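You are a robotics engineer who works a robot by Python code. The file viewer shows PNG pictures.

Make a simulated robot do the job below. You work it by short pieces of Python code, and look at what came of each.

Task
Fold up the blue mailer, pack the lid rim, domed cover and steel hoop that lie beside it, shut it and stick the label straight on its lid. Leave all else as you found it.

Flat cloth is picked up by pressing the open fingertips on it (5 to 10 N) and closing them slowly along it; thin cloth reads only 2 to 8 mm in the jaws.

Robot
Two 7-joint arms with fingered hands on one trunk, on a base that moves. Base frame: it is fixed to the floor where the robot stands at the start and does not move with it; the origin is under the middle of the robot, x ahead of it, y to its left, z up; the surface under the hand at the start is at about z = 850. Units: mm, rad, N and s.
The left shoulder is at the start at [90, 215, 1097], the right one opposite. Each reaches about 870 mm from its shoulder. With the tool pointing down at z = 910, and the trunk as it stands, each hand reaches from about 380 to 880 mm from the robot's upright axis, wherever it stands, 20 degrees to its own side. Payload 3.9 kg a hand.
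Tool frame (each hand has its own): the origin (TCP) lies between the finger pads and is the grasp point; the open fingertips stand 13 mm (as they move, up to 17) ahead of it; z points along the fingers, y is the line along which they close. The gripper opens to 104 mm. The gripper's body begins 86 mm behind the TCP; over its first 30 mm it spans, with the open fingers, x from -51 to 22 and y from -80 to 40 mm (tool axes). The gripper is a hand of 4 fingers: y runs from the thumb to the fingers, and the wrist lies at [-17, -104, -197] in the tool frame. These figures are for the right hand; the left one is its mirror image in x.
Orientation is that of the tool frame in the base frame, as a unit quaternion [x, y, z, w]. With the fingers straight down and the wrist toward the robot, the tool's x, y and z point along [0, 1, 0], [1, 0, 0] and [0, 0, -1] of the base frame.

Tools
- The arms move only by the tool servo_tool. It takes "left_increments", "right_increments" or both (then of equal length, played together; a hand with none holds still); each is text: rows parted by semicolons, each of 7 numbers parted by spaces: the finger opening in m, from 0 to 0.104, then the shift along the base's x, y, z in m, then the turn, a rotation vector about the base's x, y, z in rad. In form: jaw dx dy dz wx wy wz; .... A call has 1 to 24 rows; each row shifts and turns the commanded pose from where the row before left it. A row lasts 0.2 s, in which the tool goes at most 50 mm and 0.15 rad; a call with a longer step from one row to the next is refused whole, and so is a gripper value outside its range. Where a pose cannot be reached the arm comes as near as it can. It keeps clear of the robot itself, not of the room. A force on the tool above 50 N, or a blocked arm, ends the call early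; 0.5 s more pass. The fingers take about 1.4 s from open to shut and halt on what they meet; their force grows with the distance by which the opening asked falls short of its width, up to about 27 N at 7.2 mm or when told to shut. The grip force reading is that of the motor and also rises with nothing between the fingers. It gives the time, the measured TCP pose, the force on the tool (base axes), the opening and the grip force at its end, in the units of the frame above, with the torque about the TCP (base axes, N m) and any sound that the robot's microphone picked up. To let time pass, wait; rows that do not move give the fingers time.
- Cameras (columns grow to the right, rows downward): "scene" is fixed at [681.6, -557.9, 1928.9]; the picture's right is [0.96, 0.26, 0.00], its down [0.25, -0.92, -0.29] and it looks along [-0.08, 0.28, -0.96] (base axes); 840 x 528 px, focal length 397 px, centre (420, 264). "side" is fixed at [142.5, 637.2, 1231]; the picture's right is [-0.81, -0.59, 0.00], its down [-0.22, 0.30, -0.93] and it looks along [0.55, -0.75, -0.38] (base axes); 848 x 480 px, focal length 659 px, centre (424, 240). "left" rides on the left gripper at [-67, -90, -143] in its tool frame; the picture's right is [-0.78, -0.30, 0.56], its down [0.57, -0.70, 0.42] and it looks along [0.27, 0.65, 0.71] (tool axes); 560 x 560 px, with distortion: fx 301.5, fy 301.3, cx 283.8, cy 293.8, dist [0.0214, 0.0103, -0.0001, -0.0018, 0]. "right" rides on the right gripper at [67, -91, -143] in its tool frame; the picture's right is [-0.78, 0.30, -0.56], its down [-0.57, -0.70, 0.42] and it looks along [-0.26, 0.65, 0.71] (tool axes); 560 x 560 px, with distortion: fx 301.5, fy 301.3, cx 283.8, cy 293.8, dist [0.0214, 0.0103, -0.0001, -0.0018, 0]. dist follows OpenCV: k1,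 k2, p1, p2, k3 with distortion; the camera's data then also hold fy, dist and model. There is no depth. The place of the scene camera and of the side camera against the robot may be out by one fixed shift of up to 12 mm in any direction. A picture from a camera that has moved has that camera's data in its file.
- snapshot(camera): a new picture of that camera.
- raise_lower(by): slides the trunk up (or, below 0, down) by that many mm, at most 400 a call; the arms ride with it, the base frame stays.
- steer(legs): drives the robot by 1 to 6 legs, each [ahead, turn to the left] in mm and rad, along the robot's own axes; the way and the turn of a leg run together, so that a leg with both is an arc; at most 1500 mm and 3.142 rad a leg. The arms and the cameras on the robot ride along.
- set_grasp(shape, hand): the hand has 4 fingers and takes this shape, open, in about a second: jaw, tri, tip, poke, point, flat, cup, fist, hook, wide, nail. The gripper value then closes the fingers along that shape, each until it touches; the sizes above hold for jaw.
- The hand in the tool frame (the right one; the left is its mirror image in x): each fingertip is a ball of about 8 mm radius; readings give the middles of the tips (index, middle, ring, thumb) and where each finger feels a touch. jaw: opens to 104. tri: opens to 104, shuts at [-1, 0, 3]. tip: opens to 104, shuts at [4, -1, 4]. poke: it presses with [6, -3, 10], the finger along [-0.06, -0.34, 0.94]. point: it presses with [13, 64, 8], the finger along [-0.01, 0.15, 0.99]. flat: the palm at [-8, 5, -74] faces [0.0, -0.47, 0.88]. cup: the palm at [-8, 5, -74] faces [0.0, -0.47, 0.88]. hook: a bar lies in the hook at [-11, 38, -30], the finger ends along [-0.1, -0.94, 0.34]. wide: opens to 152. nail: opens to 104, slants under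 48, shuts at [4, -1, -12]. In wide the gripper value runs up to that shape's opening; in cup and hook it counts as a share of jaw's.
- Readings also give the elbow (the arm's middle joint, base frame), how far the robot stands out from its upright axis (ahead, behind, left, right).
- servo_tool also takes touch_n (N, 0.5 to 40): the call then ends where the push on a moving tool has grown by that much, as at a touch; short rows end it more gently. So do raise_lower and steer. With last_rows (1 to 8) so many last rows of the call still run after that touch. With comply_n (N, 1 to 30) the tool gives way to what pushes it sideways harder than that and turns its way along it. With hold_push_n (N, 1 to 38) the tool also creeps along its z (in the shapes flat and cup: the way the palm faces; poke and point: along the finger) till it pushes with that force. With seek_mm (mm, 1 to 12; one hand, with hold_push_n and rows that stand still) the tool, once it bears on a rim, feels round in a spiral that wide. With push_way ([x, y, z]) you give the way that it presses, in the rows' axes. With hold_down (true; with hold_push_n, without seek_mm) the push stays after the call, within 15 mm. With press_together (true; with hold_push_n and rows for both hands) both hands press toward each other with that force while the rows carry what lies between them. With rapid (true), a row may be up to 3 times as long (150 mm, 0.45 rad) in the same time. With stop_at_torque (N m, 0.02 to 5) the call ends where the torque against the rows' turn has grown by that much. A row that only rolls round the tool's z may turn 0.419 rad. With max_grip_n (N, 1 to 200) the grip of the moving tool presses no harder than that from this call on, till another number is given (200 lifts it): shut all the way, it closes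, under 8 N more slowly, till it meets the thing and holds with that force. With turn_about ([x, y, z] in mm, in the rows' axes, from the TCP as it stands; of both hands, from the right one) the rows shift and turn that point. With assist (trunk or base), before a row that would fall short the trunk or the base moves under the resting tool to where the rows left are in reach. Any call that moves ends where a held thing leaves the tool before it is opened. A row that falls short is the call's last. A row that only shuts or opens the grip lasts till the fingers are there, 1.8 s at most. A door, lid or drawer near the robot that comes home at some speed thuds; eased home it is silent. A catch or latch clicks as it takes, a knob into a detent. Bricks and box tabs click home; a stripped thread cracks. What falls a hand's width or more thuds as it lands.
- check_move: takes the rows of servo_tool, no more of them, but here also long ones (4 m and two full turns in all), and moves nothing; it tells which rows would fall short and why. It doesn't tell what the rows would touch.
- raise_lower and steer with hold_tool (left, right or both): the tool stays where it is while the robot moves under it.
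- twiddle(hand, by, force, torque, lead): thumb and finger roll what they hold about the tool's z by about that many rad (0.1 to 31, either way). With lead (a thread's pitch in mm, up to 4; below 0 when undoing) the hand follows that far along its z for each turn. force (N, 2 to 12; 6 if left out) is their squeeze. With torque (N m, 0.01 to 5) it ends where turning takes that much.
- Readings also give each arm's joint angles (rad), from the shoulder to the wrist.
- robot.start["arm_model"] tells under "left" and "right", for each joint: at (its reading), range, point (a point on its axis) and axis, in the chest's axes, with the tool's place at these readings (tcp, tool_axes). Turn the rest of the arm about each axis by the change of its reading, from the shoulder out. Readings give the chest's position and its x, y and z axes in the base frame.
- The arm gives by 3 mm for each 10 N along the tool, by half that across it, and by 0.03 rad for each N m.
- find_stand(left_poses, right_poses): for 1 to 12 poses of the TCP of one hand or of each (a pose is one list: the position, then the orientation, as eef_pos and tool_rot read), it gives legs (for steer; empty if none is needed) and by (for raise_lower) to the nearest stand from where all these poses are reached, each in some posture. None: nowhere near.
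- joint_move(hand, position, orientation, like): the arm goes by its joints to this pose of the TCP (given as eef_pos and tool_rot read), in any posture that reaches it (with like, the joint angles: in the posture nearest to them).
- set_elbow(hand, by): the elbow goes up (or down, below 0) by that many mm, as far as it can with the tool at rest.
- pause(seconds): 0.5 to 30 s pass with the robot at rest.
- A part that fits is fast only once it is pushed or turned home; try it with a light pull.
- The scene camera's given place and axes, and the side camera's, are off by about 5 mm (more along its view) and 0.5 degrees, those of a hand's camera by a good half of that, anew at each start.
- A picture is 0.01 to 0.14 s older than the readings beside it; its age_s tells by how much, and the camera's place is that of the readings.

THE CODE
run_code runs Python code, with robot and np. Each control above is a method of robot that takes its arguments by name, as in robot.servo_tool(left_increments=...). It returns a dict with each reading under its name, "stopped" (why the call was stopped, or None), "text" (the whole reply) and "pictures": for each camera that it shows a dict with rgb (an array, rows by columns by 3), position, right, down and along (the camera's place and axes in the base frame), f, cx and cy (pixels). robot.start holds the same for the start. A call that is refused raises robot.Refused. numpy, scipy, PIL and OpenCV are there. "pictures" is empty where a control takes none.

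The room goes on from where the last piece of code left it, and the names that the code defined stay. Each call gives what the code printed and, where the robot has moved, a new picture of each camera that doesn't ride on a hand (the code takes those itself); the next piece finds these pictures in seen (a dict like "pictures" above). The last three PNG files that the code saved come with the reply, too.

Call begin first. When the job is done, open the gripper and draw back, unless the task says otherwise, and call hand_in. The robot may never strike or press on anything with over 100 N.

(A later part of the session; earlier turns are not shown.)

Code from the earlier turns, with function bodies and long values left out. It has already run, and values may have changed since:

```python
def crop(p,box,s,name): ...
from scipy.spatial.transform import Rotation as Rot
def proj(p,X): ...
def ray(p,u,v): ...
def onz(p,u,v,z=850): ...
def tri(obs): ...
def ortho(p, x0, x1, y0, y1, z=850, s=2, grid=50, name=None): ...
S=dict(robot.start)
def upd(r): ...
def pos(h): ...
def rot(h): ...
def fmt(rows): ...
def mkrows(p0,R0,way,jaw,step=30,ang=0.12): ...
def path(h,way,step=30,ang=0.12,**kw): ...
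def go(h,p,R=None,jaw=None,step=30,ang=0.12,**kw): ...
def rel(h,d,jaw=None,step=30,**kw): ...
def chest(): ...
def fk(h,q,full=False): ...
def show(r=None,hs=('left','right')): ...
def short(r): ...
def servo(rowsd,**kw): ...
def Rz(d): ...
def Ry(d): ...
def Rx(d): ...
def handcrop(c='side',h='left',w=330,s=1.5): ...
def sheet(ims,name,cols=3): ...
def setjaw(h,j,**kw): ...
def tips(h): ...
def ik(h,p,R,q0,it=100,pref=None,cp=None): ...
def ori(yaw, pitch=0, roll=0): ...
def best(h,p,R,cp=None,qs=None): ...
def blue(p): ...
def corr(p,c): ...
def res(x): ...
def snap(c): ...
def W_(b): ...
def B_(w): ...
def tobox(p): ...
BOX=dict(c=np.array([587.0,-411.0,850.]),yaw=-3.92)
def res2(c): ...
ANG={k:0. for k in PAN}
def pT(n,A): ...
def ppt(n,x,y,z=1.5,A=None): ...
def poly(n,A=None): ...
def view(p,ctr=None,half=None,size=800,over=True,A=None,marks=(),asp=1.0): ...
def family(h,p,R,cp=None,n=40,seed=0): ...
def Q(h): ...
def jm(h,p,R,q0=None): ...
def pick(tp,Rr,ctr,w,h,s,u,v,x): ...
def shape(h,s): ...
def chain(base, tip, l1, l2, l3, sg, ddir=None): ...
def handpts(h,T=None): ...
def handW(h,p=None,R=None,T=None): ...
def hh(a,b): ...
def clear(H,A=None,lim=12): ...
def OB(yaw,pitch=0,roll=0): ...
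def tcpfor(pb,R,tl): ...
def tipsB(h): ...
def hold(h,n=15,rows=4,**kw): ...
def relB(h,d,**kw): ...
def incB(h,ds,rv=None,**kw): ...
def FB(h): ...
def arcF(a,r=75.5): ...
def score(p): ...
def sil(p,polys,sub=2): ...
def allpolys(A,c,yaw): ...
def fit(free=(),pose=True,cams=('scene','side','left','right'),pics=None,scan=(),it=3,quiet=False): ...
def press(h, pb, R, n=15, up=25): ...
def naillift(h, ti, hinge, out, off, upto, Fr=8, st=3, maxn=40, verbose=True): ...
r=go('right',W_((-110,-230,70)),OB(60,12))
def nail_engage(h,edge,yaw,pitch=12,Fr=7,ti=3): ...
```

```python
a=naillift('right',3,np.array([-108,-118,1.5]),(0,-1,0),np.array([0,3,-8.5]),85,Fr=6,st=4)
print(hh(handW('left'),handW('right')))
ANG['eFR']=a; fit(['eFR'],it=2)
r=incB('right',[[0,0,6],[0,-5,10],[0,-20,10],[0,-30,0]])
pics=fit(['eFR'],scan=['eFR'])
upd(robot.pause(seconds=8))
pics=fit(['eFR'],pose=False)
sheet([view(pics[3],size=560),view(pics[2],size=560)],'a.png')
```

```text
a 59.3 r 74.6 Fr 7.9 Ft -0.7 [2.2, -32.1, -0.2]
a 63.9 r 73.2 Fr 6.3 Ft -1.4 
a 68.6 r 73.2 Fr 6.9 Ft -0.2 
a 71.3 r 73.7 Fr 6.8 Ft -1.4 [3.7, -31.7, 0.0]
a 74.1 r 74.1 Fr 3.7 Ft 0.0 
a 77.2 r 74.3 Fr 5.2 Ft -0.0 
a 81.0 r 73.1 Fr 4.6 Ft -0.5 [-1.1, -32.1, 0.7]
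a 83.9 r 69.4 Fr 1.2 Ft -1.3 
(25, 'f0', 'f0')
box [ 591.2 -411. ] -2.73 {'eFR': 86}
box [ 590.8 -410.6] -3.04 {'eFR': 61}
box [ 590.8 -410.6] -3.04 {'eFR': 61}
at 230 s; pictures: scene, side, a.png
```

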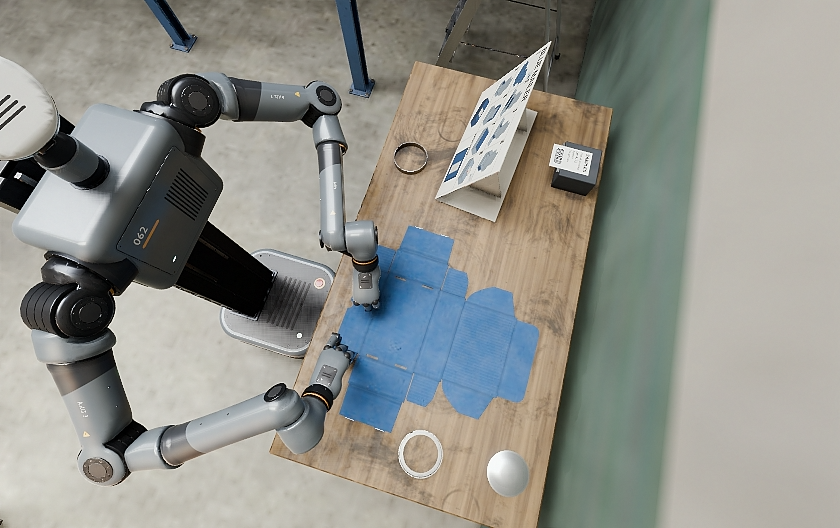

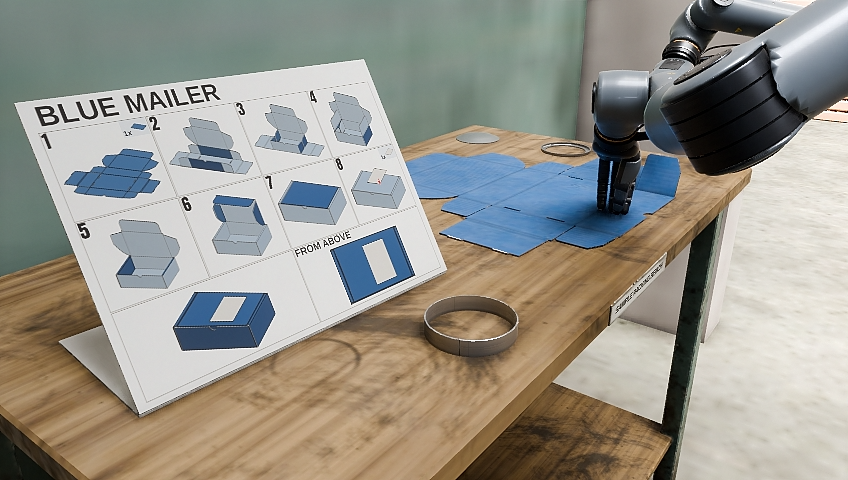

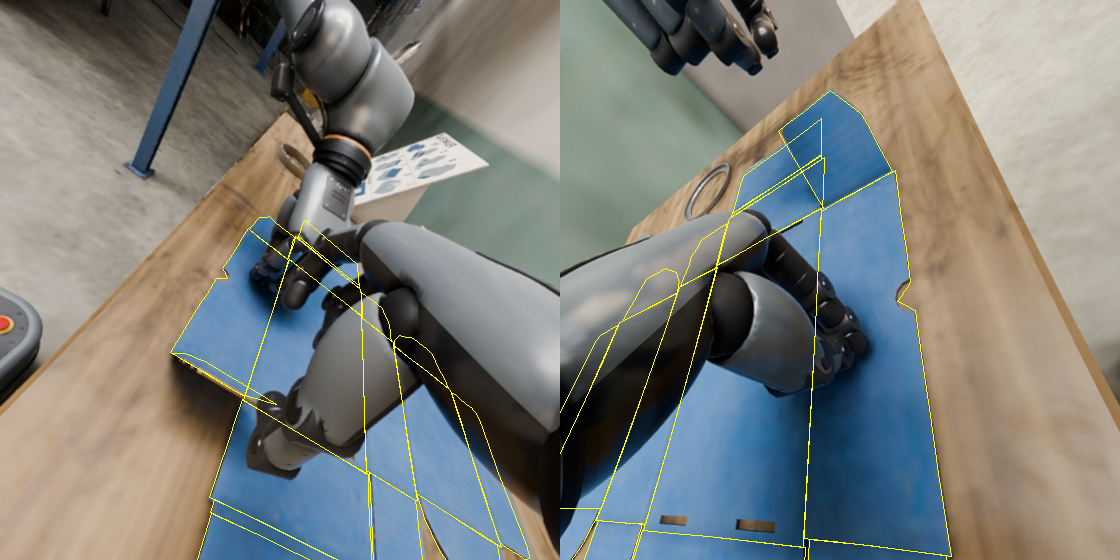

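```python
def chk(h,p=None,R=None,A=None,T=None,lim=12):
    o='left' if h=='right' else 'right'; H=handW(h,p,R,T); return hh(handW(o),H),clear(H,A,lim)
r=rel('left',(0,0,30))
press('left',(5,28),OB(-75,0),26)
r=go('right',W_((-112,-160,125)),OB(90,0)); show(r,('right',))
shape('right','tip'); setjaw('right',0.05); print(S['right_fingertips'])
R=OB(90,0); TP=np.array([4,-1,4.])
p=tcpfor((-112,-143,57),R,TP); print(chk('right',p,R))
r=path('right',[(p+[0,0,50],R),(p,R)]); show(r,('right',)); print(tipsB('right'))
r=go('right',tcpfor((-112,-119,57),R,TP),R,step=10); show(r,('right',))
r=setjaw('right',0.0); show(r); print(tipsB('right'))
sheet([view('right',size=560,over=False),view('left',size=560,over=False)],'a.png')
```

```text
> left_mean force: [-0.72, 0.87, 16.94]
  > left_still pressing with: 26
  > right_mean force: [-0.12, -0.05, 0.22]
l p [598.2, -384.9, 864.1] F [-1.3, 1.8, 25.1] T [-0.07, 0.13, 0.06] w 0.1 gf 27.5
  > left_still pressing with: 26
r p [472.4, -566.2, 976.6] F [-0.1, -0.4, -0.2] T [-0.02, -0.03, -0.03] w 53.4 gf 0.1
[[10.5, 32.2, 4.6], [-11.5, -2.8, -46.4], [-30.0, -6.9, -54.6], [0.4, -34.2, 3.0]]
((114, 'f0', 'f2'), {})
  > left_still pressing with: 26
r p [475.3, -545.7, 909.4] F [0.4, 0.3, -0.6] T [0.03, 0.0, 0.01] w 48.5 gf 0.1
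[[-118.7 -108.8   54.8]
 [ -96.6 -143.7  105.8]
 [ -78.1 -147.8  114. ]
 [-108.5 -175.2   56.5]]
  > left_still pressing with: 26
r p [476.1, -523.2, 911.3] F [-0.5, -0.4, 0.3] T [0.01, 0.0, 0.02] w 50.1 gf 0.0
  > left_mean force: [-1.53, 2.44, 26.36]
  > left_still pressing with: 26
  > right_mean force: [-0.07, -0.16, 0.33]
  > right_touch: [[5.5, -7.6, 1.6], -, -, [0.1, -11.5, 0.5]]
l p [598.3, -385.3, 864.0] F [-0.8, 1.6, 26.7] T [-0.03, 0.14, 0.05] w 0.1 gf 27.2
r p [476.1, -523.2, 911.8] F [-0.4, -0.2, 0.9] T [0.05, 0.01, -0.12] w 3.4 gf 26.6
[[-114.1 -121.1   61.6]
 [ -98.1 -121.7  113.9]
 [ -78.3 -125.4  121.2]
 [-108.7 -134.5   59.8]]
at 245 s; pictures: scene, side, a.png
```

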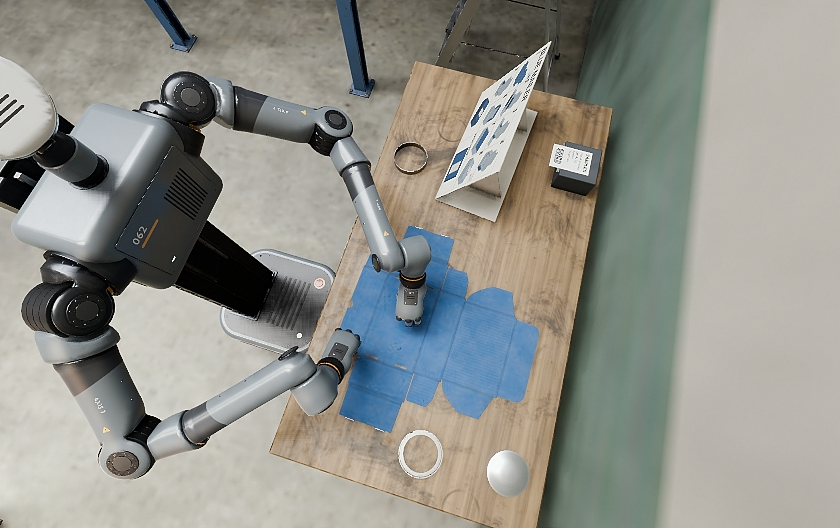

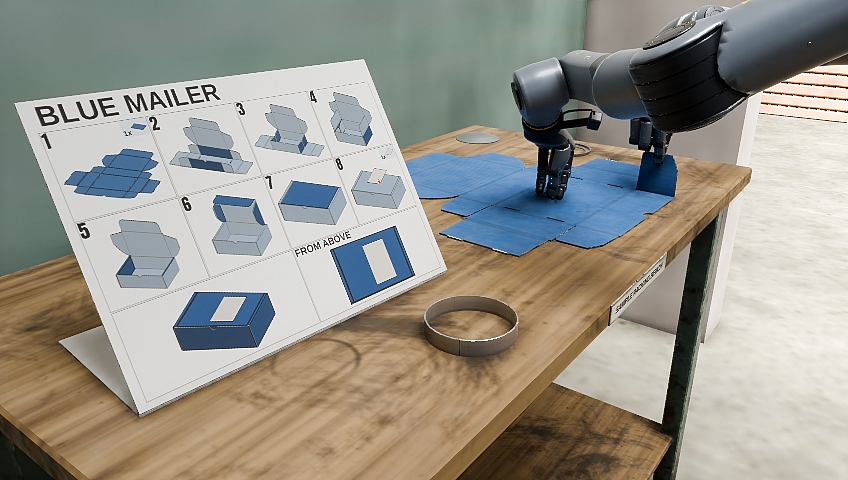

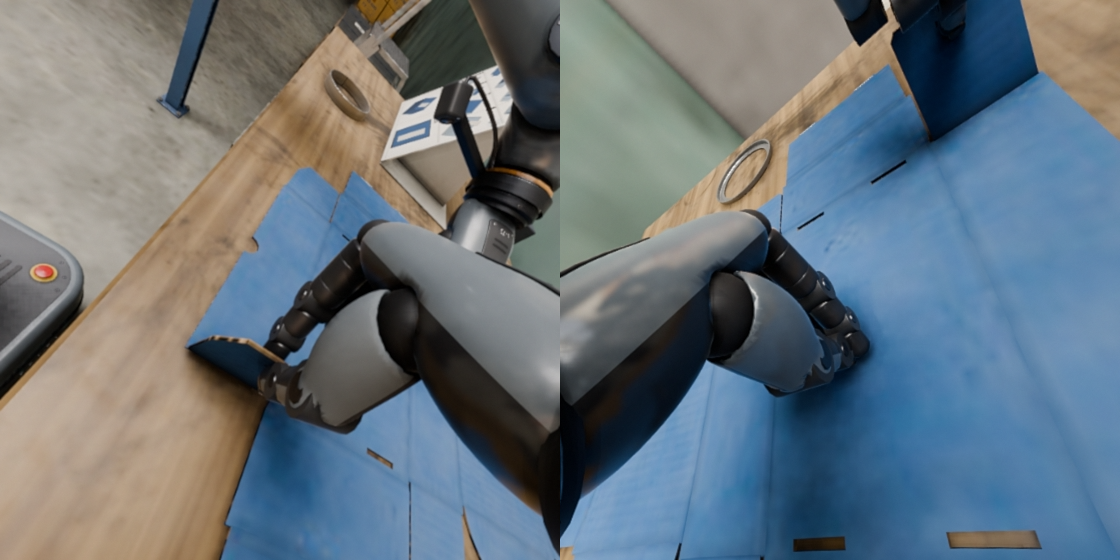

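```python
def swing(h,pt_tool,hinge,axis,deg,share=0.0,st=4,**kw):
    # move a tool point about a box-frame hinge; the hand turns by share of the angle
    ax=Rz(BOX['yaw']).apply(axis); hw=W_(hinge); p0=pos(h);R0=rot(h); c0=p0+R0.apply(pt_tool)
    n=max(1,int(np.ceil(abs(deg)/st))); way=[]
    for i in range(1,n+1):
        a=np.radians(deg)*i/n; c=hw+Rot.from_rotvec(ax*a).apply(c0-hw); R=Rot.from_rotvec(ax*a*share)*R0
        way.append((c-R.apply(pt_tool),R))
    return path(h,way,step=45,ang=0.14,**kw)
pt=np.mean([S['right_fingertips'][0],S['right_fingertips'][3]],0)
r=incB('right',[0,4,0],max_grip_n=14)
for k in range(5):
    r=swing('right',pt,(-76.5,0,1.5),(0,1,0),15,0.3,st=3); print(FB('right'),S['right_wrist_torque'],B_(pos('right')+rot('right').apply(pt)).round(1),S['right_grip_width'],FB('left'))
    if short(r): show(r); break
ANG['F']=70;ANG['eFR']=80
pics=fit(['F','eFR','eFL'],scan=['F'])
sheet([view(pics[3],size=560),view(pics[2],size=560),view(pics[1],(0,0,30),260,size=560)],'a.png')
```

```text
[-4.3  0.7  1.4] [0.0, 0.08, -0.09] [ -95.6 -123.1   68.6] 3.9 [-0.2  2.9 25.6]
[-5.5 -0.3  0.7] [0.0, 0.11, -0.1] [ -78.3 -122.8   70.1] 4.3 [-0.1  1.3 24.1]
[-3.7  0.9  2.2] [-0.01, 0.09, -0.12] [ -59.5 -122.3   68.8] 4.7 [ 0.7  0.9 25.5]
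[-5.4  0.2  1.3] [-0.04, 0.1, -0.11] [ -43.3 -123.7   62.9] 4.7 [ 0.3  0.3 25. ]
[-4.4 -0.3 -0.7] [-0.01, 0.11, -0.13] [ -28.7 -123.2   52.4] 4.7 [ 1.1  0.4 26. ]
box [ 591.2 -412.1] -2.36 {'F': 70, 'eFR': 90, 'eFL': 1}
at 252 s; pictures: scene, side, a.png
```

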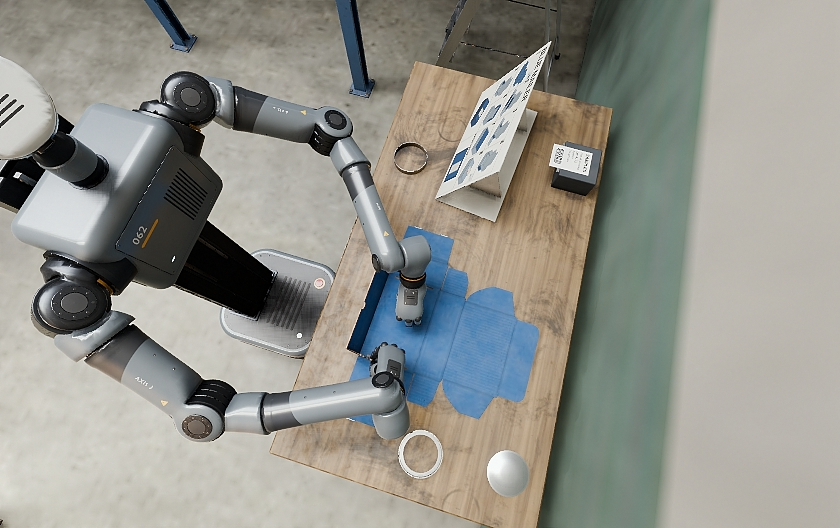

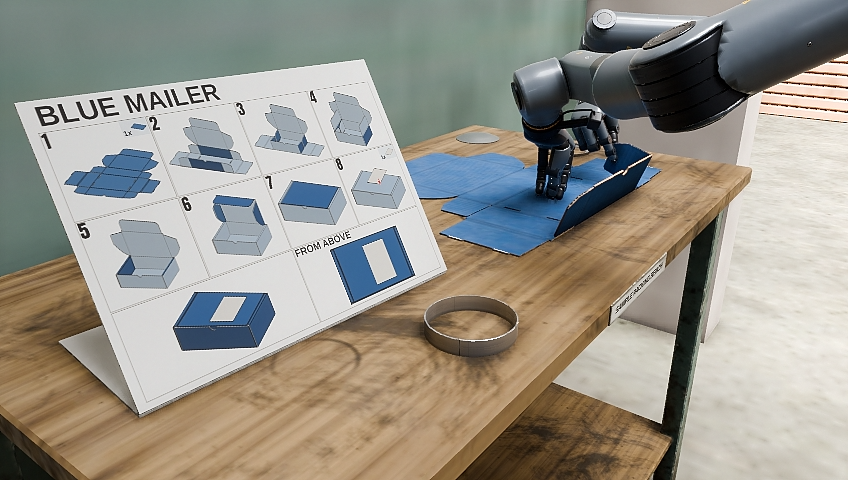

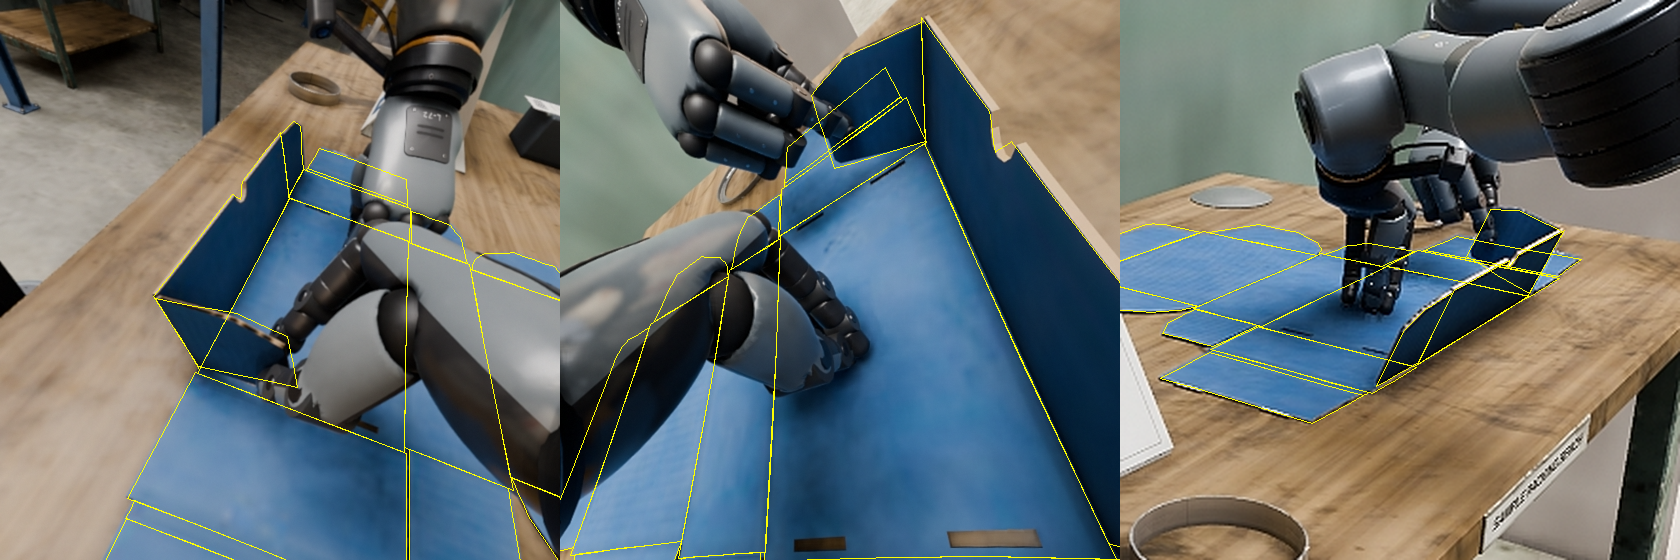

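```python
for k in range(2):
    r=swing('right',pt,(-76.5,0,1.5),(0,1,0),10,0.0,st=3); print(FB('right'),S['right_wrist_torque'],B_(pos('right')+rot('right').apply(pt)).round(1),S['right_grip_width'],FB('left'))
ANG['F']=88; fit(['F','eFR'],it=2)
r=swing('right',pt,(-76.5,0,1.5),(0,1,0),-22,0.0,st=3); print(FB('right'))
setjaw('right',0.045,max_grip_n=200)
ANG['F']=66; ANG['eFR']=70
pics=fit(['F','eFR','eFL'])
print(tipsB('right'),Q('right'))
sheet([view(pics[3],size=560),view(pics[2],size=560),view(pics[1],(0,0,30),260,size=560)],'a.png')
```

```text
[-4.8  1.   2.6] [-0.02, 0.05, -0.12] [ -22.  -120.7   42.8] 4.7 [ 0.1  1.3 24.7]
[-5.6  1.9  2. ] [-0.07, 0.09, -0.13] [ -15.1 -121.5   33.5] 4.7 [ 1.3  1.  25.4]
box [ 593.3 -411.2] -3.04 {'F': 89, 'eFR': 94}
[-0.8 -0.1  0.3]
box [ 590.3 -410.8] -2.67 {'F': 57, 'eFR': 71, 'eFL': 1}
[[ -35.6  -86.    52.7]
 [   1.2 -120.    92.3]
 [  22.2 -123.1   91.9]
 [ -29.1 -152.8   51.3]] [ 0.85   0.586 -0.658  1.129  1.674 -1.587 -0.925]
at 259 s; pictures: scene, side, a.png
```

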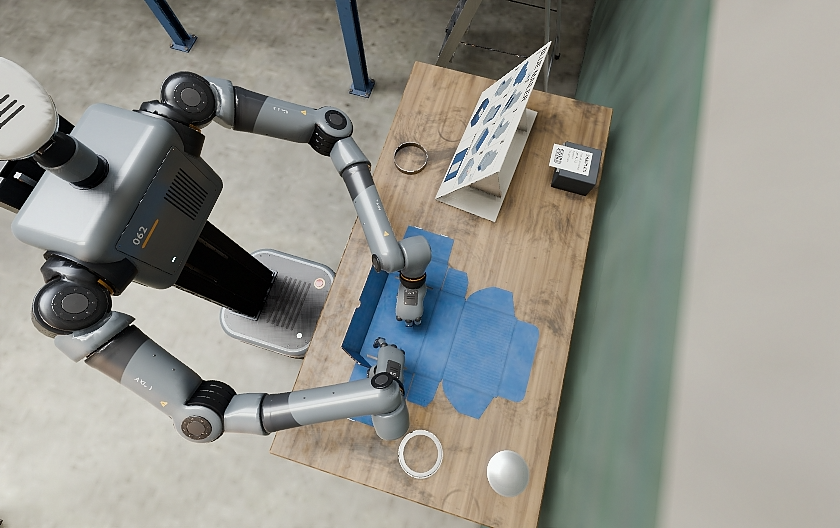

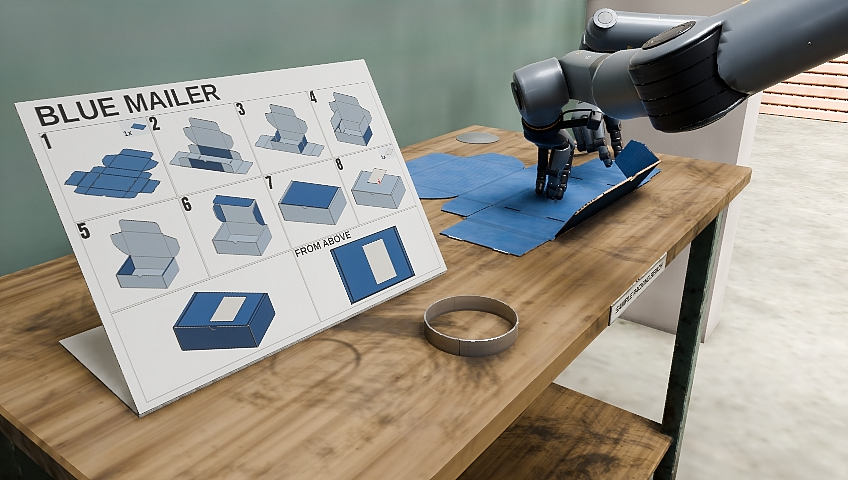

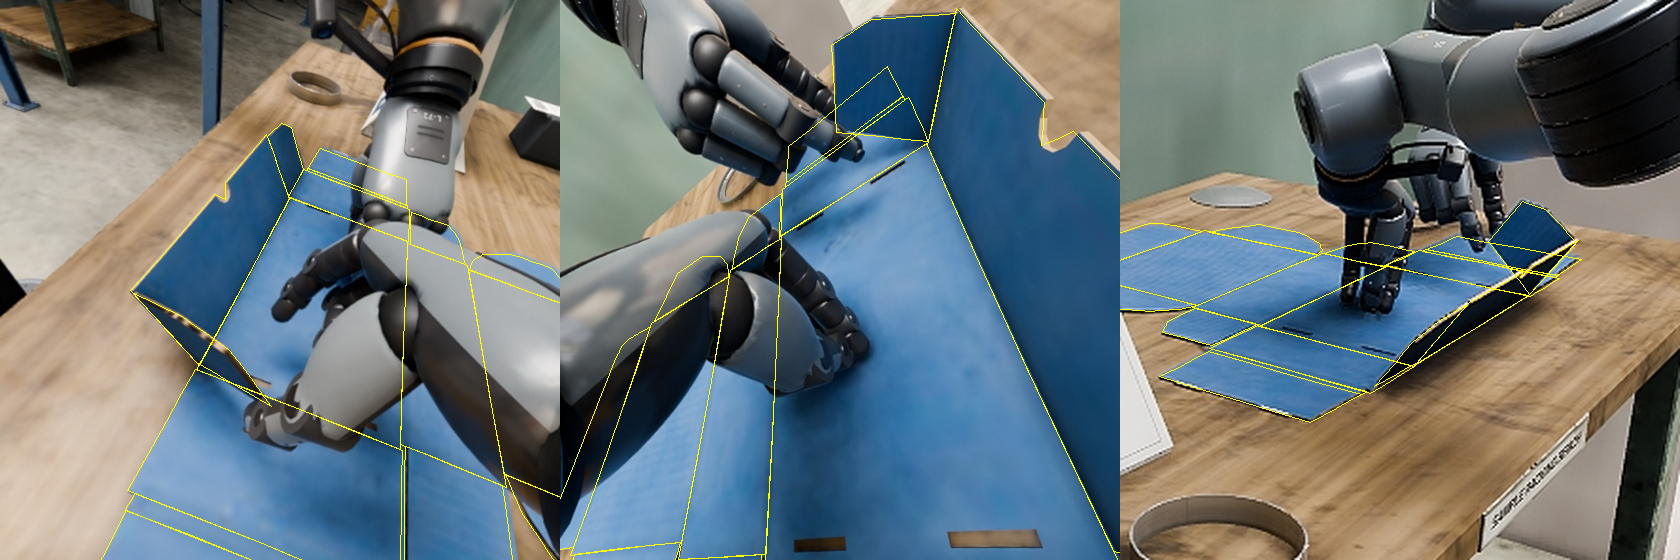

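```python
def pushway(h,pan,xy,side,angs,Rf,ti=0,key=None,T=None,extra=None,gap=0):
    # returns [(tcp,R,A)] with fingertip ti on the face of panel pan; angs: angles of crease key
    key=key or pan; T=np.array(S[h+'_fingertips'] if T is None else T); out=[]
    for a in angs:
        A={key:a}; A.update(extra(a) if extra else {}); R=Rf(a) if callable(Rf) else Rf
        q=xy(a) if callable(xy) else xy
        out.append((tcpfor(ppt(pan,*q,1.5+side*(9+gap),A),R,T[ti]),R,A))
    return out
def checkway(h,way,skip=(),lim=8,T=None,q0=None,quiet=False):
    o='left' if h=='right' else 'right'; Ho=handW(o); pts,rad,nm=handpts(h,T); k=~np.isin(nm,skip); q=Q(h) if q0 is None else q0
    worst={}; hm=(999,); mm=9; em=0
    for i,w in enumerate(way):
        H=(np.array(w[0])+w[1].apply(pts),rad,nm); hm=min(hm,hh(Ho,H)+(i,))
        for n,v in clear((H[0][k],rad[k],nm[k]),w[2] if len(w)>2 and isinstance(w[2],dict) else None,lim).items():
            if n not in worst or v[0]<worst[n][0]: worst[n]=v+(i,)
        q,e,m,el=ik(h,w[0],w[1],q,50); mm=min(mm,m); em=max(em,e)
    if not quiet: print('hands',hm,'panels',worst,'ik margin %.2f err %.1f'%(mm,em))
    return hm,worst,mm,em
def run(h,way,step=12,ang=0.1,**kw):
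    r=path(h,[(w[0],w[1]) for w in way],step,ang,**kw)
    if short(r): show(r,(h,))
    return r
r=relB('right',(20,-10,60)); setjaw('right',0.104); print(S['right_fingertips'])
for yaw,pi in((45,0),(45,-15),(20,-10),(70,-10)):
    way=pushway('right','eFR',(-112,-176),1,np.r_[85,np.linspace(71,-8,9)],OB(yaw,pi),extra=lambda a:{'eFR':min(a,71)} if 0 else {})
    print(yaw,pi); checkway('right',way[1:],skip=['t0'])
```

```text
[[12.0, 57.7, 3.2], [-10.6, -3.7, -46.4], [-30.2, -6.6, -54.1], [0.0, -60.4, 0.9]]
45 0
hands (113, 'f0', 'f0', 0) panels {'eFR': (3, 'f0', 0)} ik margin 0.31 err 0.0
45 -15
hands (105, 'f0', 'f0', 0) panels {'eFR': (6, 'f0', 0)} ik margin 0.33 err 0.0
20 -10
hands (110, 'f0', 'f0', 0) panels {'eFR': (4, 'f0', 0)} ik margin 0.21 err 0.0
70 -10
hands (107, 'f0', 'f0', 0) panels {'eFR': (6, 'f0', 0)} ik margin 0.50 err 0.0
at 265 s; pictures: scene, side
```

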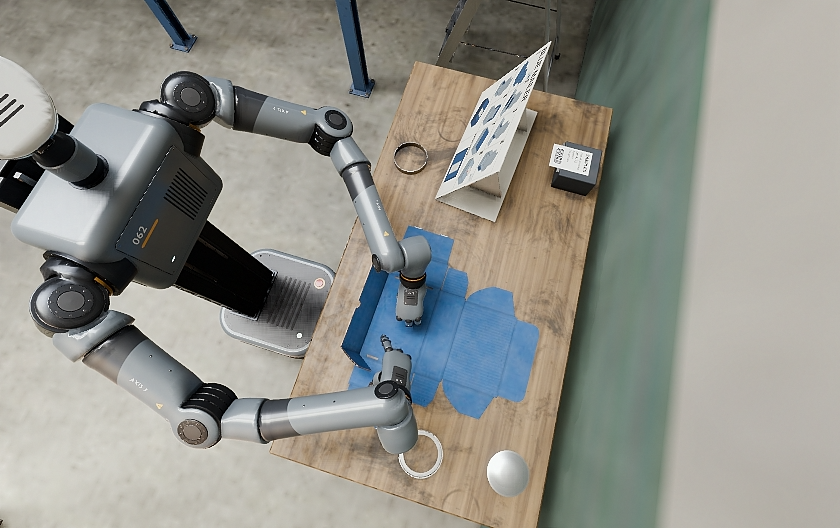

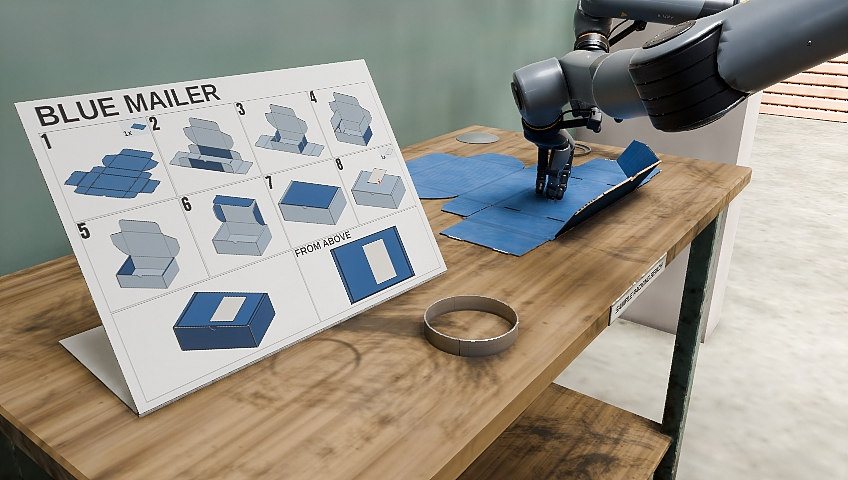

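```python
R=OB(55,-15)
way=pushway('right','eFR',(-106,-176),1,np.r_[88,np.linspace(71,-14,12)],R)
r=path('right',[(way[0][0]+[0,0,60],R),(way[0][0],R)]); show(r,('right',))
r=run('right',way[1:],step=8); print(FB('right'),tipsB('right')[0],r.get('right_touch'))
ANG['eFR']=0; fit(['F','eFR'],it=2)
r=run('right',way[-2:-7:-1]+[(way[-6][0]+[10,0,70],R)])
ANG['eFR']=15
pics=fit(['F','eFR'])
sheet([view(pics[3],size=560),view(pics[2],size=560),view(pics[1],(0,0,30),260,size=560)],'a.png')
```

```text
> left_still pressing with: 26
r p [516.0, -570.0, 927.5] F [0.2, -0.4, -0.7] T [0.03, -0.04, 0.0] w 92.0 gf 0.0
[3.9 2.1 2.6] [ -97.  -177.8   25.1] [[15.7, 58.5, 9.4], None, None, None]
box [ 589.5 -410.8] -2.98 {'F': 43, 'eFR': -1}
box [ 589.5 -411.8] -2.98 {'F': 49, 'eFR': 6}
at 278 s; pictures: scene, side, a.png
```

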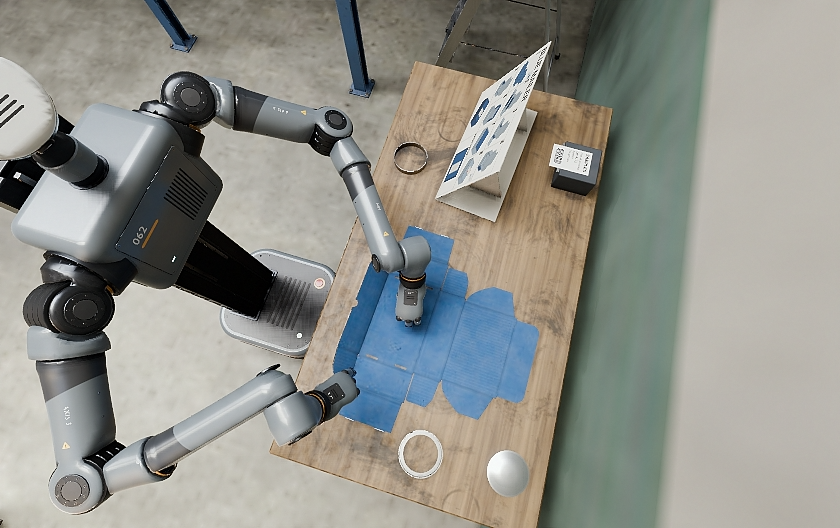

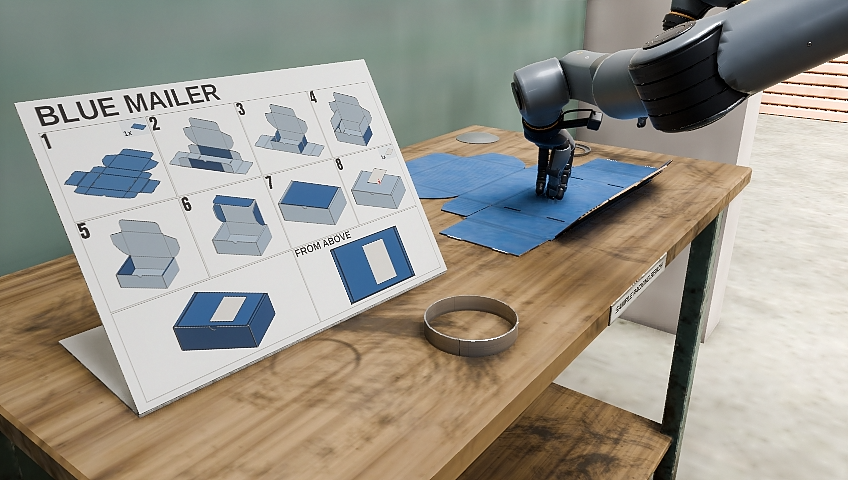

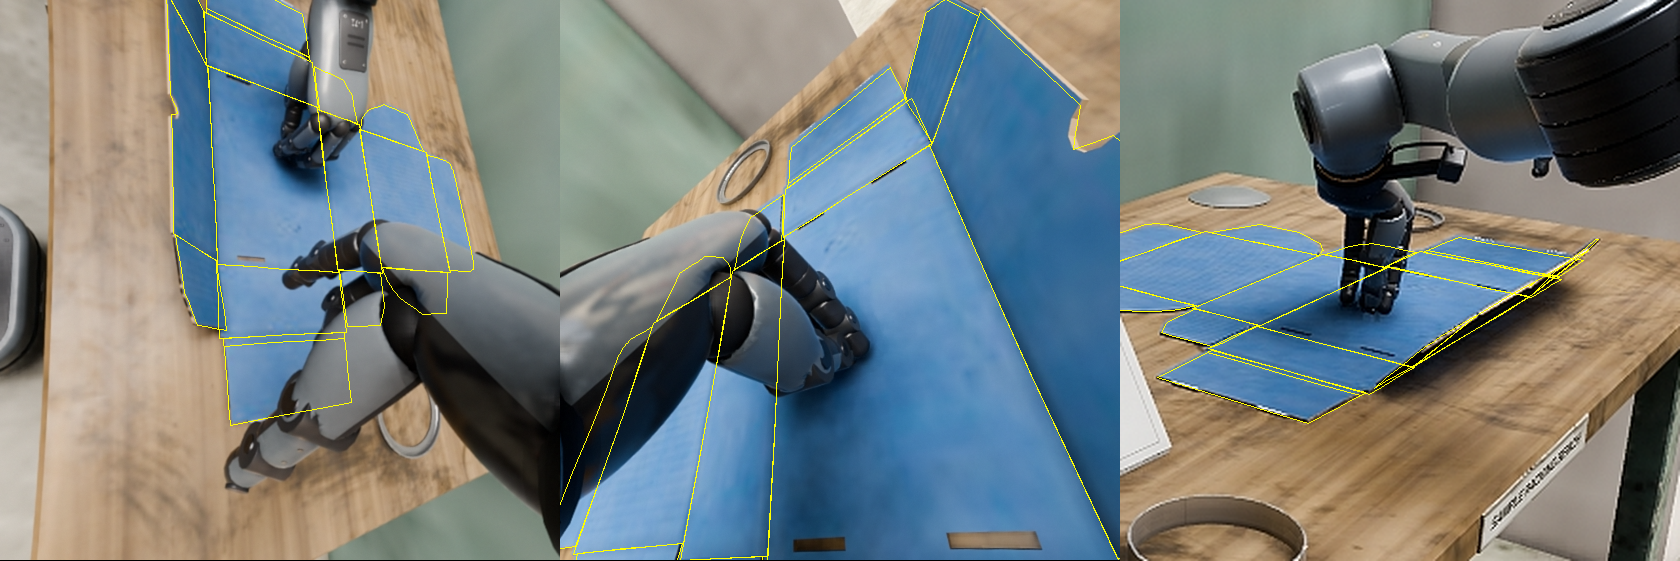

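```python
for yaw,pi in((0,20),(15,20),(30,20)):
    way=pushway('right','F',(-136,-85),-1,np.linspace(85,124,6),OB(yaw,pi),ti=3)
    R=OB(yaw,pi); st=[(tcpfor((-146,-85,110),R,S['right_fingertips'][3]),R),(tcpfor((-146,-85,48),R,S['right_fingertips'][3]),R)]
    print(yaw,pi); checkway('right',st+way,skip=['t3'])
```

```text
0 20
hands (51, 'f0', 't0', 2) panels {'F': (1, 'th', 2)} ik margin 0.25 err 0.0
15 20
hands (21, 'f0', 't0', 2) panels {'F': (1, 'th', 2)} ik margin 0.20 err 0.0
30 20
hands (-6, 'f0', 't0', 2) panels {'F': (1, 'th', 2)} ik margin 0.18 err 0.0
at 278 s; pictures: none, as the robot has not moved
```

```python
R=OB(3,20); T3=S['right_fingertips'][3]
way=pushway('right','F',(-136,-85),-1,np.linspace(85,124,9),R,ti=3)
st=[(tcpfor((-146,-85,115),R,T3),R),(tcpfor((-146,-85,48),R,T3),R)]
r=run('right',st,step=25); print(tipsB('right')[3])
r=run('right',way,step=7); print(FB('right'),tipsB('right')[3],r.get('right_touch'))
ANG['F']=120; fit(['F','eFR'],it=2)
r=run('right',way[::-1]+[(tcpfor((-110,-85,60),R,T3),R)],step=10)
ANG['F']=90
pics=fit(['F','eFR','eFL'])
sheet([view(pics[3],size=560),view(pics[2],size=560),view(pics[1],(0,0,30),260,size=560)],'a.png')
```

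```text
[-147.9  -85.7   46.5]
[-5.1  0.5  0.7] [-48.3 -86.6  57.3] [None, None, None, [0.7, -55.3, 6.8]]
box [ 589.5 -412.6] -2.3 {'F': 116, 'eFR': 6}
box [ 593.1 -411.8] -2.98 {'F': 92, 'eFR': 2, 'eFL': 1}
at 292 s; pictures: scene, side, a.png
```

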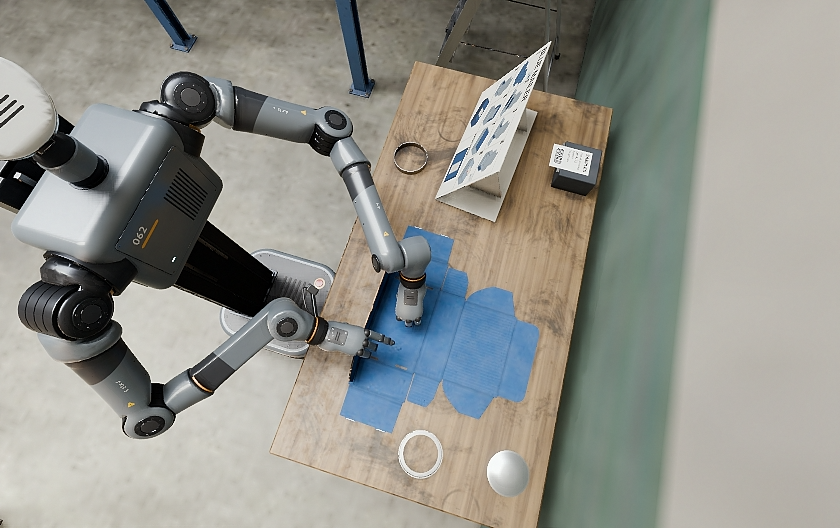

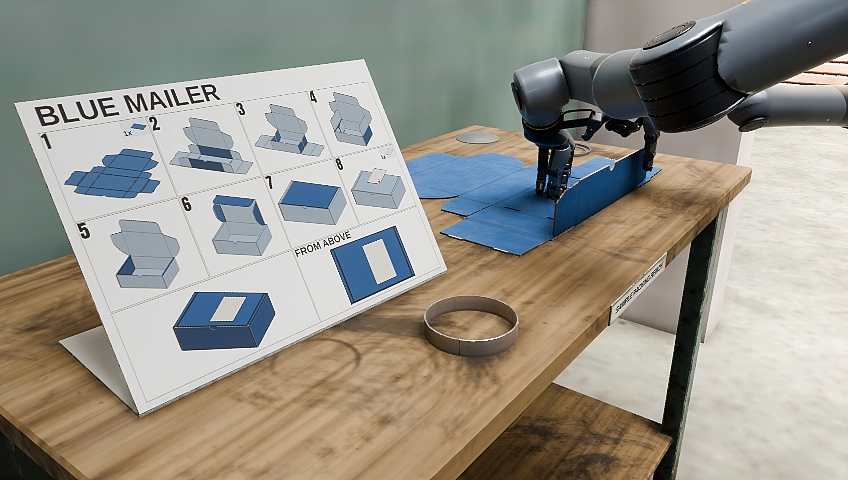

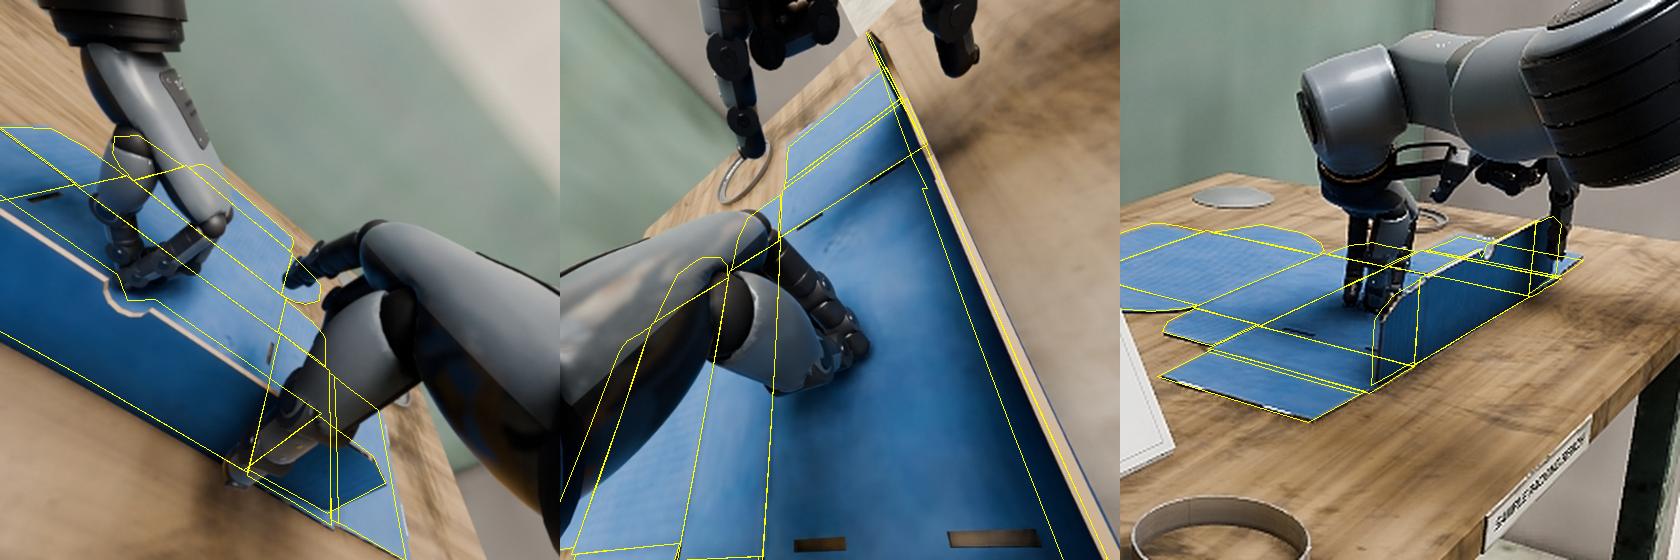

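```python
r=rel('right',(0,-40,70)); r=rel('left',(0,20,110))
r=go('right',W_((-20,-220,140)),OB(50,10)); show(r,('right',))
r=upd(robot.steer(legs=[[90,0]])); show(r); print(S['robot x, y, heading'],S['chest position'])
ANG['F']=89; pics=fit(['F'])
shape('right','nail'); setjaw('right',0.053)
press('left',(105,35),OB(-65,0),22,up=100); print(Q('left'))
r=go('right',W_((108,-190,90)),OB(85,12)); show(r,('right',))
print(nail_engage('right',(108,-190),90))
```

```text
r p [559.1, -628.8, 988.4] F [1.3, 0.6, -0.3] T [0.01, 0.0, 0.02] w 98.2 gf 0.0
l p [691.3, -364.2, 955.8] F [0.6, 0.0, -0.9] T [-0.03, 0.02, 0.02] w 0.1 gf 27.6
r p [654.1, -631.8, 985.2] F [0.4, -0.4, -0.4] T [-0.02, 0.01, 0.02] w 98.2 gf 0.0
[93.9, -374.0, -0.021] [97.0, -378.2, 1259.5]
box [ 590.8 -412.6] -2.3 {'F': 92}
  > left_mean force: [-1.29, 1.65, 14.78]
  > left_still pressing with: 22
  > right_mean force: [-0.06, -0.01, 0.41]
l p [696.5, -384.8, 863.7] F [-2.8, 2.7, 21.7] T [0.08, -0.02, 0.07] w 0.1 gf 27.0
[ 0.852  0.6   -1.047  1.471  1.21  -0.836 -0.291]
  > left_still pressing with: 22
r p [692.4, -607.5, 939.2] F [-1.0, 0.2, 0.3] T [0.01, 0.02, 0.01] w 53.1 gf 0.0
(104, 'f0', 'f0') {'eBR': (11, 't3'), 'table': (8, 't3')}
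[ 109.4 -203.5    8.4] [ 0.771  0.74  -0.719  1.077  1.901 -1.253 -1.44 ]
[ 0.1 -2.1  4.1] [ 110.5 -203.7   10. ] [5.6, -33.5, -0.1]
[ 1.5 -0.   1.8] [ 111.7 -200.1    9. ] [5.8, -32.0, -0.2]
[ 0.4 -0.3  3.6] [ 107.7 -198.4    9.3] [6.5, -32.5, 0.0]
[ 0.4 -0.8  3.9] [ 109.3 -196.2    8.4] [4.8, -31.9, -0.4]
[-0.7 -2.8  4.2] [ 108.8 -195.3    9.4] [2.6, -32.6, -0.1]
[ 0.4 -6.7  4.8] [ 108.8 -194.9    9.3] [-1.1, -31.8, -1.4]
[ 1.9 -7.4  3.9] [ 109.5 -195.4    8.9] [-0.7, -32.7, -0.3]
True
at 317 s; pictures: scene, side
```

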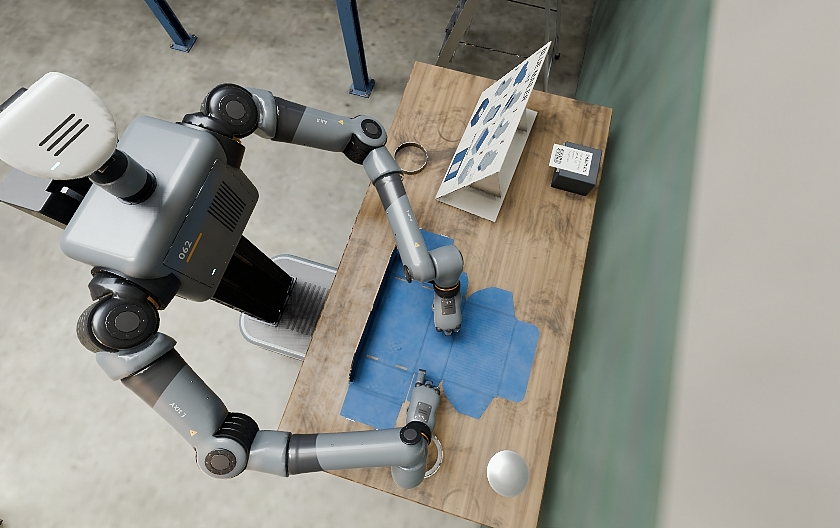

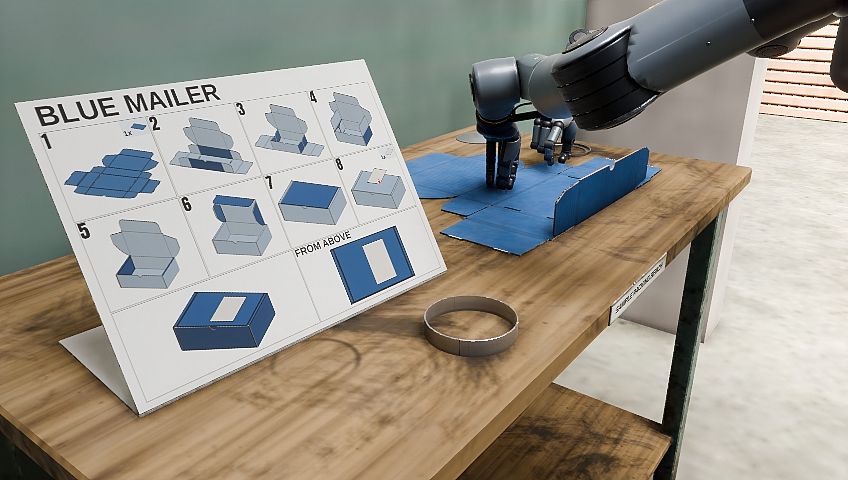

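```python
a=naillift('right',3,np.array([108,-118,1.5]),(0,-1,0),np.array([0,5.5,-7.5]),55,Fr=7,st=4,verbose=False); print(a,FB('right'))
a=naillift('right',3,np.array([108,-118,1.5]),(0,-1,0),np.array([0,3,-8.5]),80,Fr=7,st=4,verbose=False); print(a,FB('right'))
r=incB('right',[[0,0,6],[0,-5,10],[0,-20,10],[0,-30,10]])
r=rel('left',(0,0,30))
ANG['eBR']=58
pics=fit(['eBR','F'],scan=['eBR'])
press('left',(-15,35),OB(-85,0),26,up=20); print(chk('left'))
shape('right','tip'); setjaw('right',0.05)
R=OB(90,0); p=tcpfor((112,-143,56),R,TP); print(chk('right',p,R))
Tc=[[6,2,2],[-11.5,-2.8,-46.4],[-30,-7,-54.6],[0.4,-11,3]]
for share in (0.15,0.3):
    way=[]
    for a in np.linspace(0,92,8):
        c=ppt('eBR',112,-174,1.5,{'B':a,'eBR':90}); Rr=Rot.from_rotvec(Rz(BOX['yaw']).apply([0,-1,0])*np.radians(a*share))*R
        way.append((tcpfor(c,Rr,[3,-5,2]),Rr,{'B':a,'eBR':90}))
    checkway('right',way,skip=['t0','t3'],T=Tc,lim=15)
sheet([view(pics[3],size=560),view(pics[2],size=560)],'a.png')
```

```text
57.02713437519814 [ 0.1 -4.2  5.1]
82.35758783345538 [ 0.2 -1.8  5.8]
box [ 591.6 -412.2] -2.47 {'eBR': 55, 'F': 92}
  > left_mean force: [-1.11, 0.64, 15.73]
  > left_still pressing with: 26
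  > right_mean force: [0.04, -0.04, 0.08]
l p [580.1, -380.0, 864.4] F [-2.4, 1.9, 23.6] T [0.02, -0.04, 0.01] w 0.1 gf 27.2
((120, 'f0', 'f2'), {'floor': (1, 't1'), 'table': (4, 't1')})
((110, 'f2', 'f0'), {'eBR': (6, 't3')})
hands (59, 'f1', 'f1', 7) panels {'eBR': (-3, 'th', 2)} ik margin 0.54 err 0.0
hands (57, 'f1', 'f1', 7) panels {'eBR': (-3, 'th', 2)} ik margin 0.42 err 0.0
at 346 s; pictures: scene, side, a.png
```

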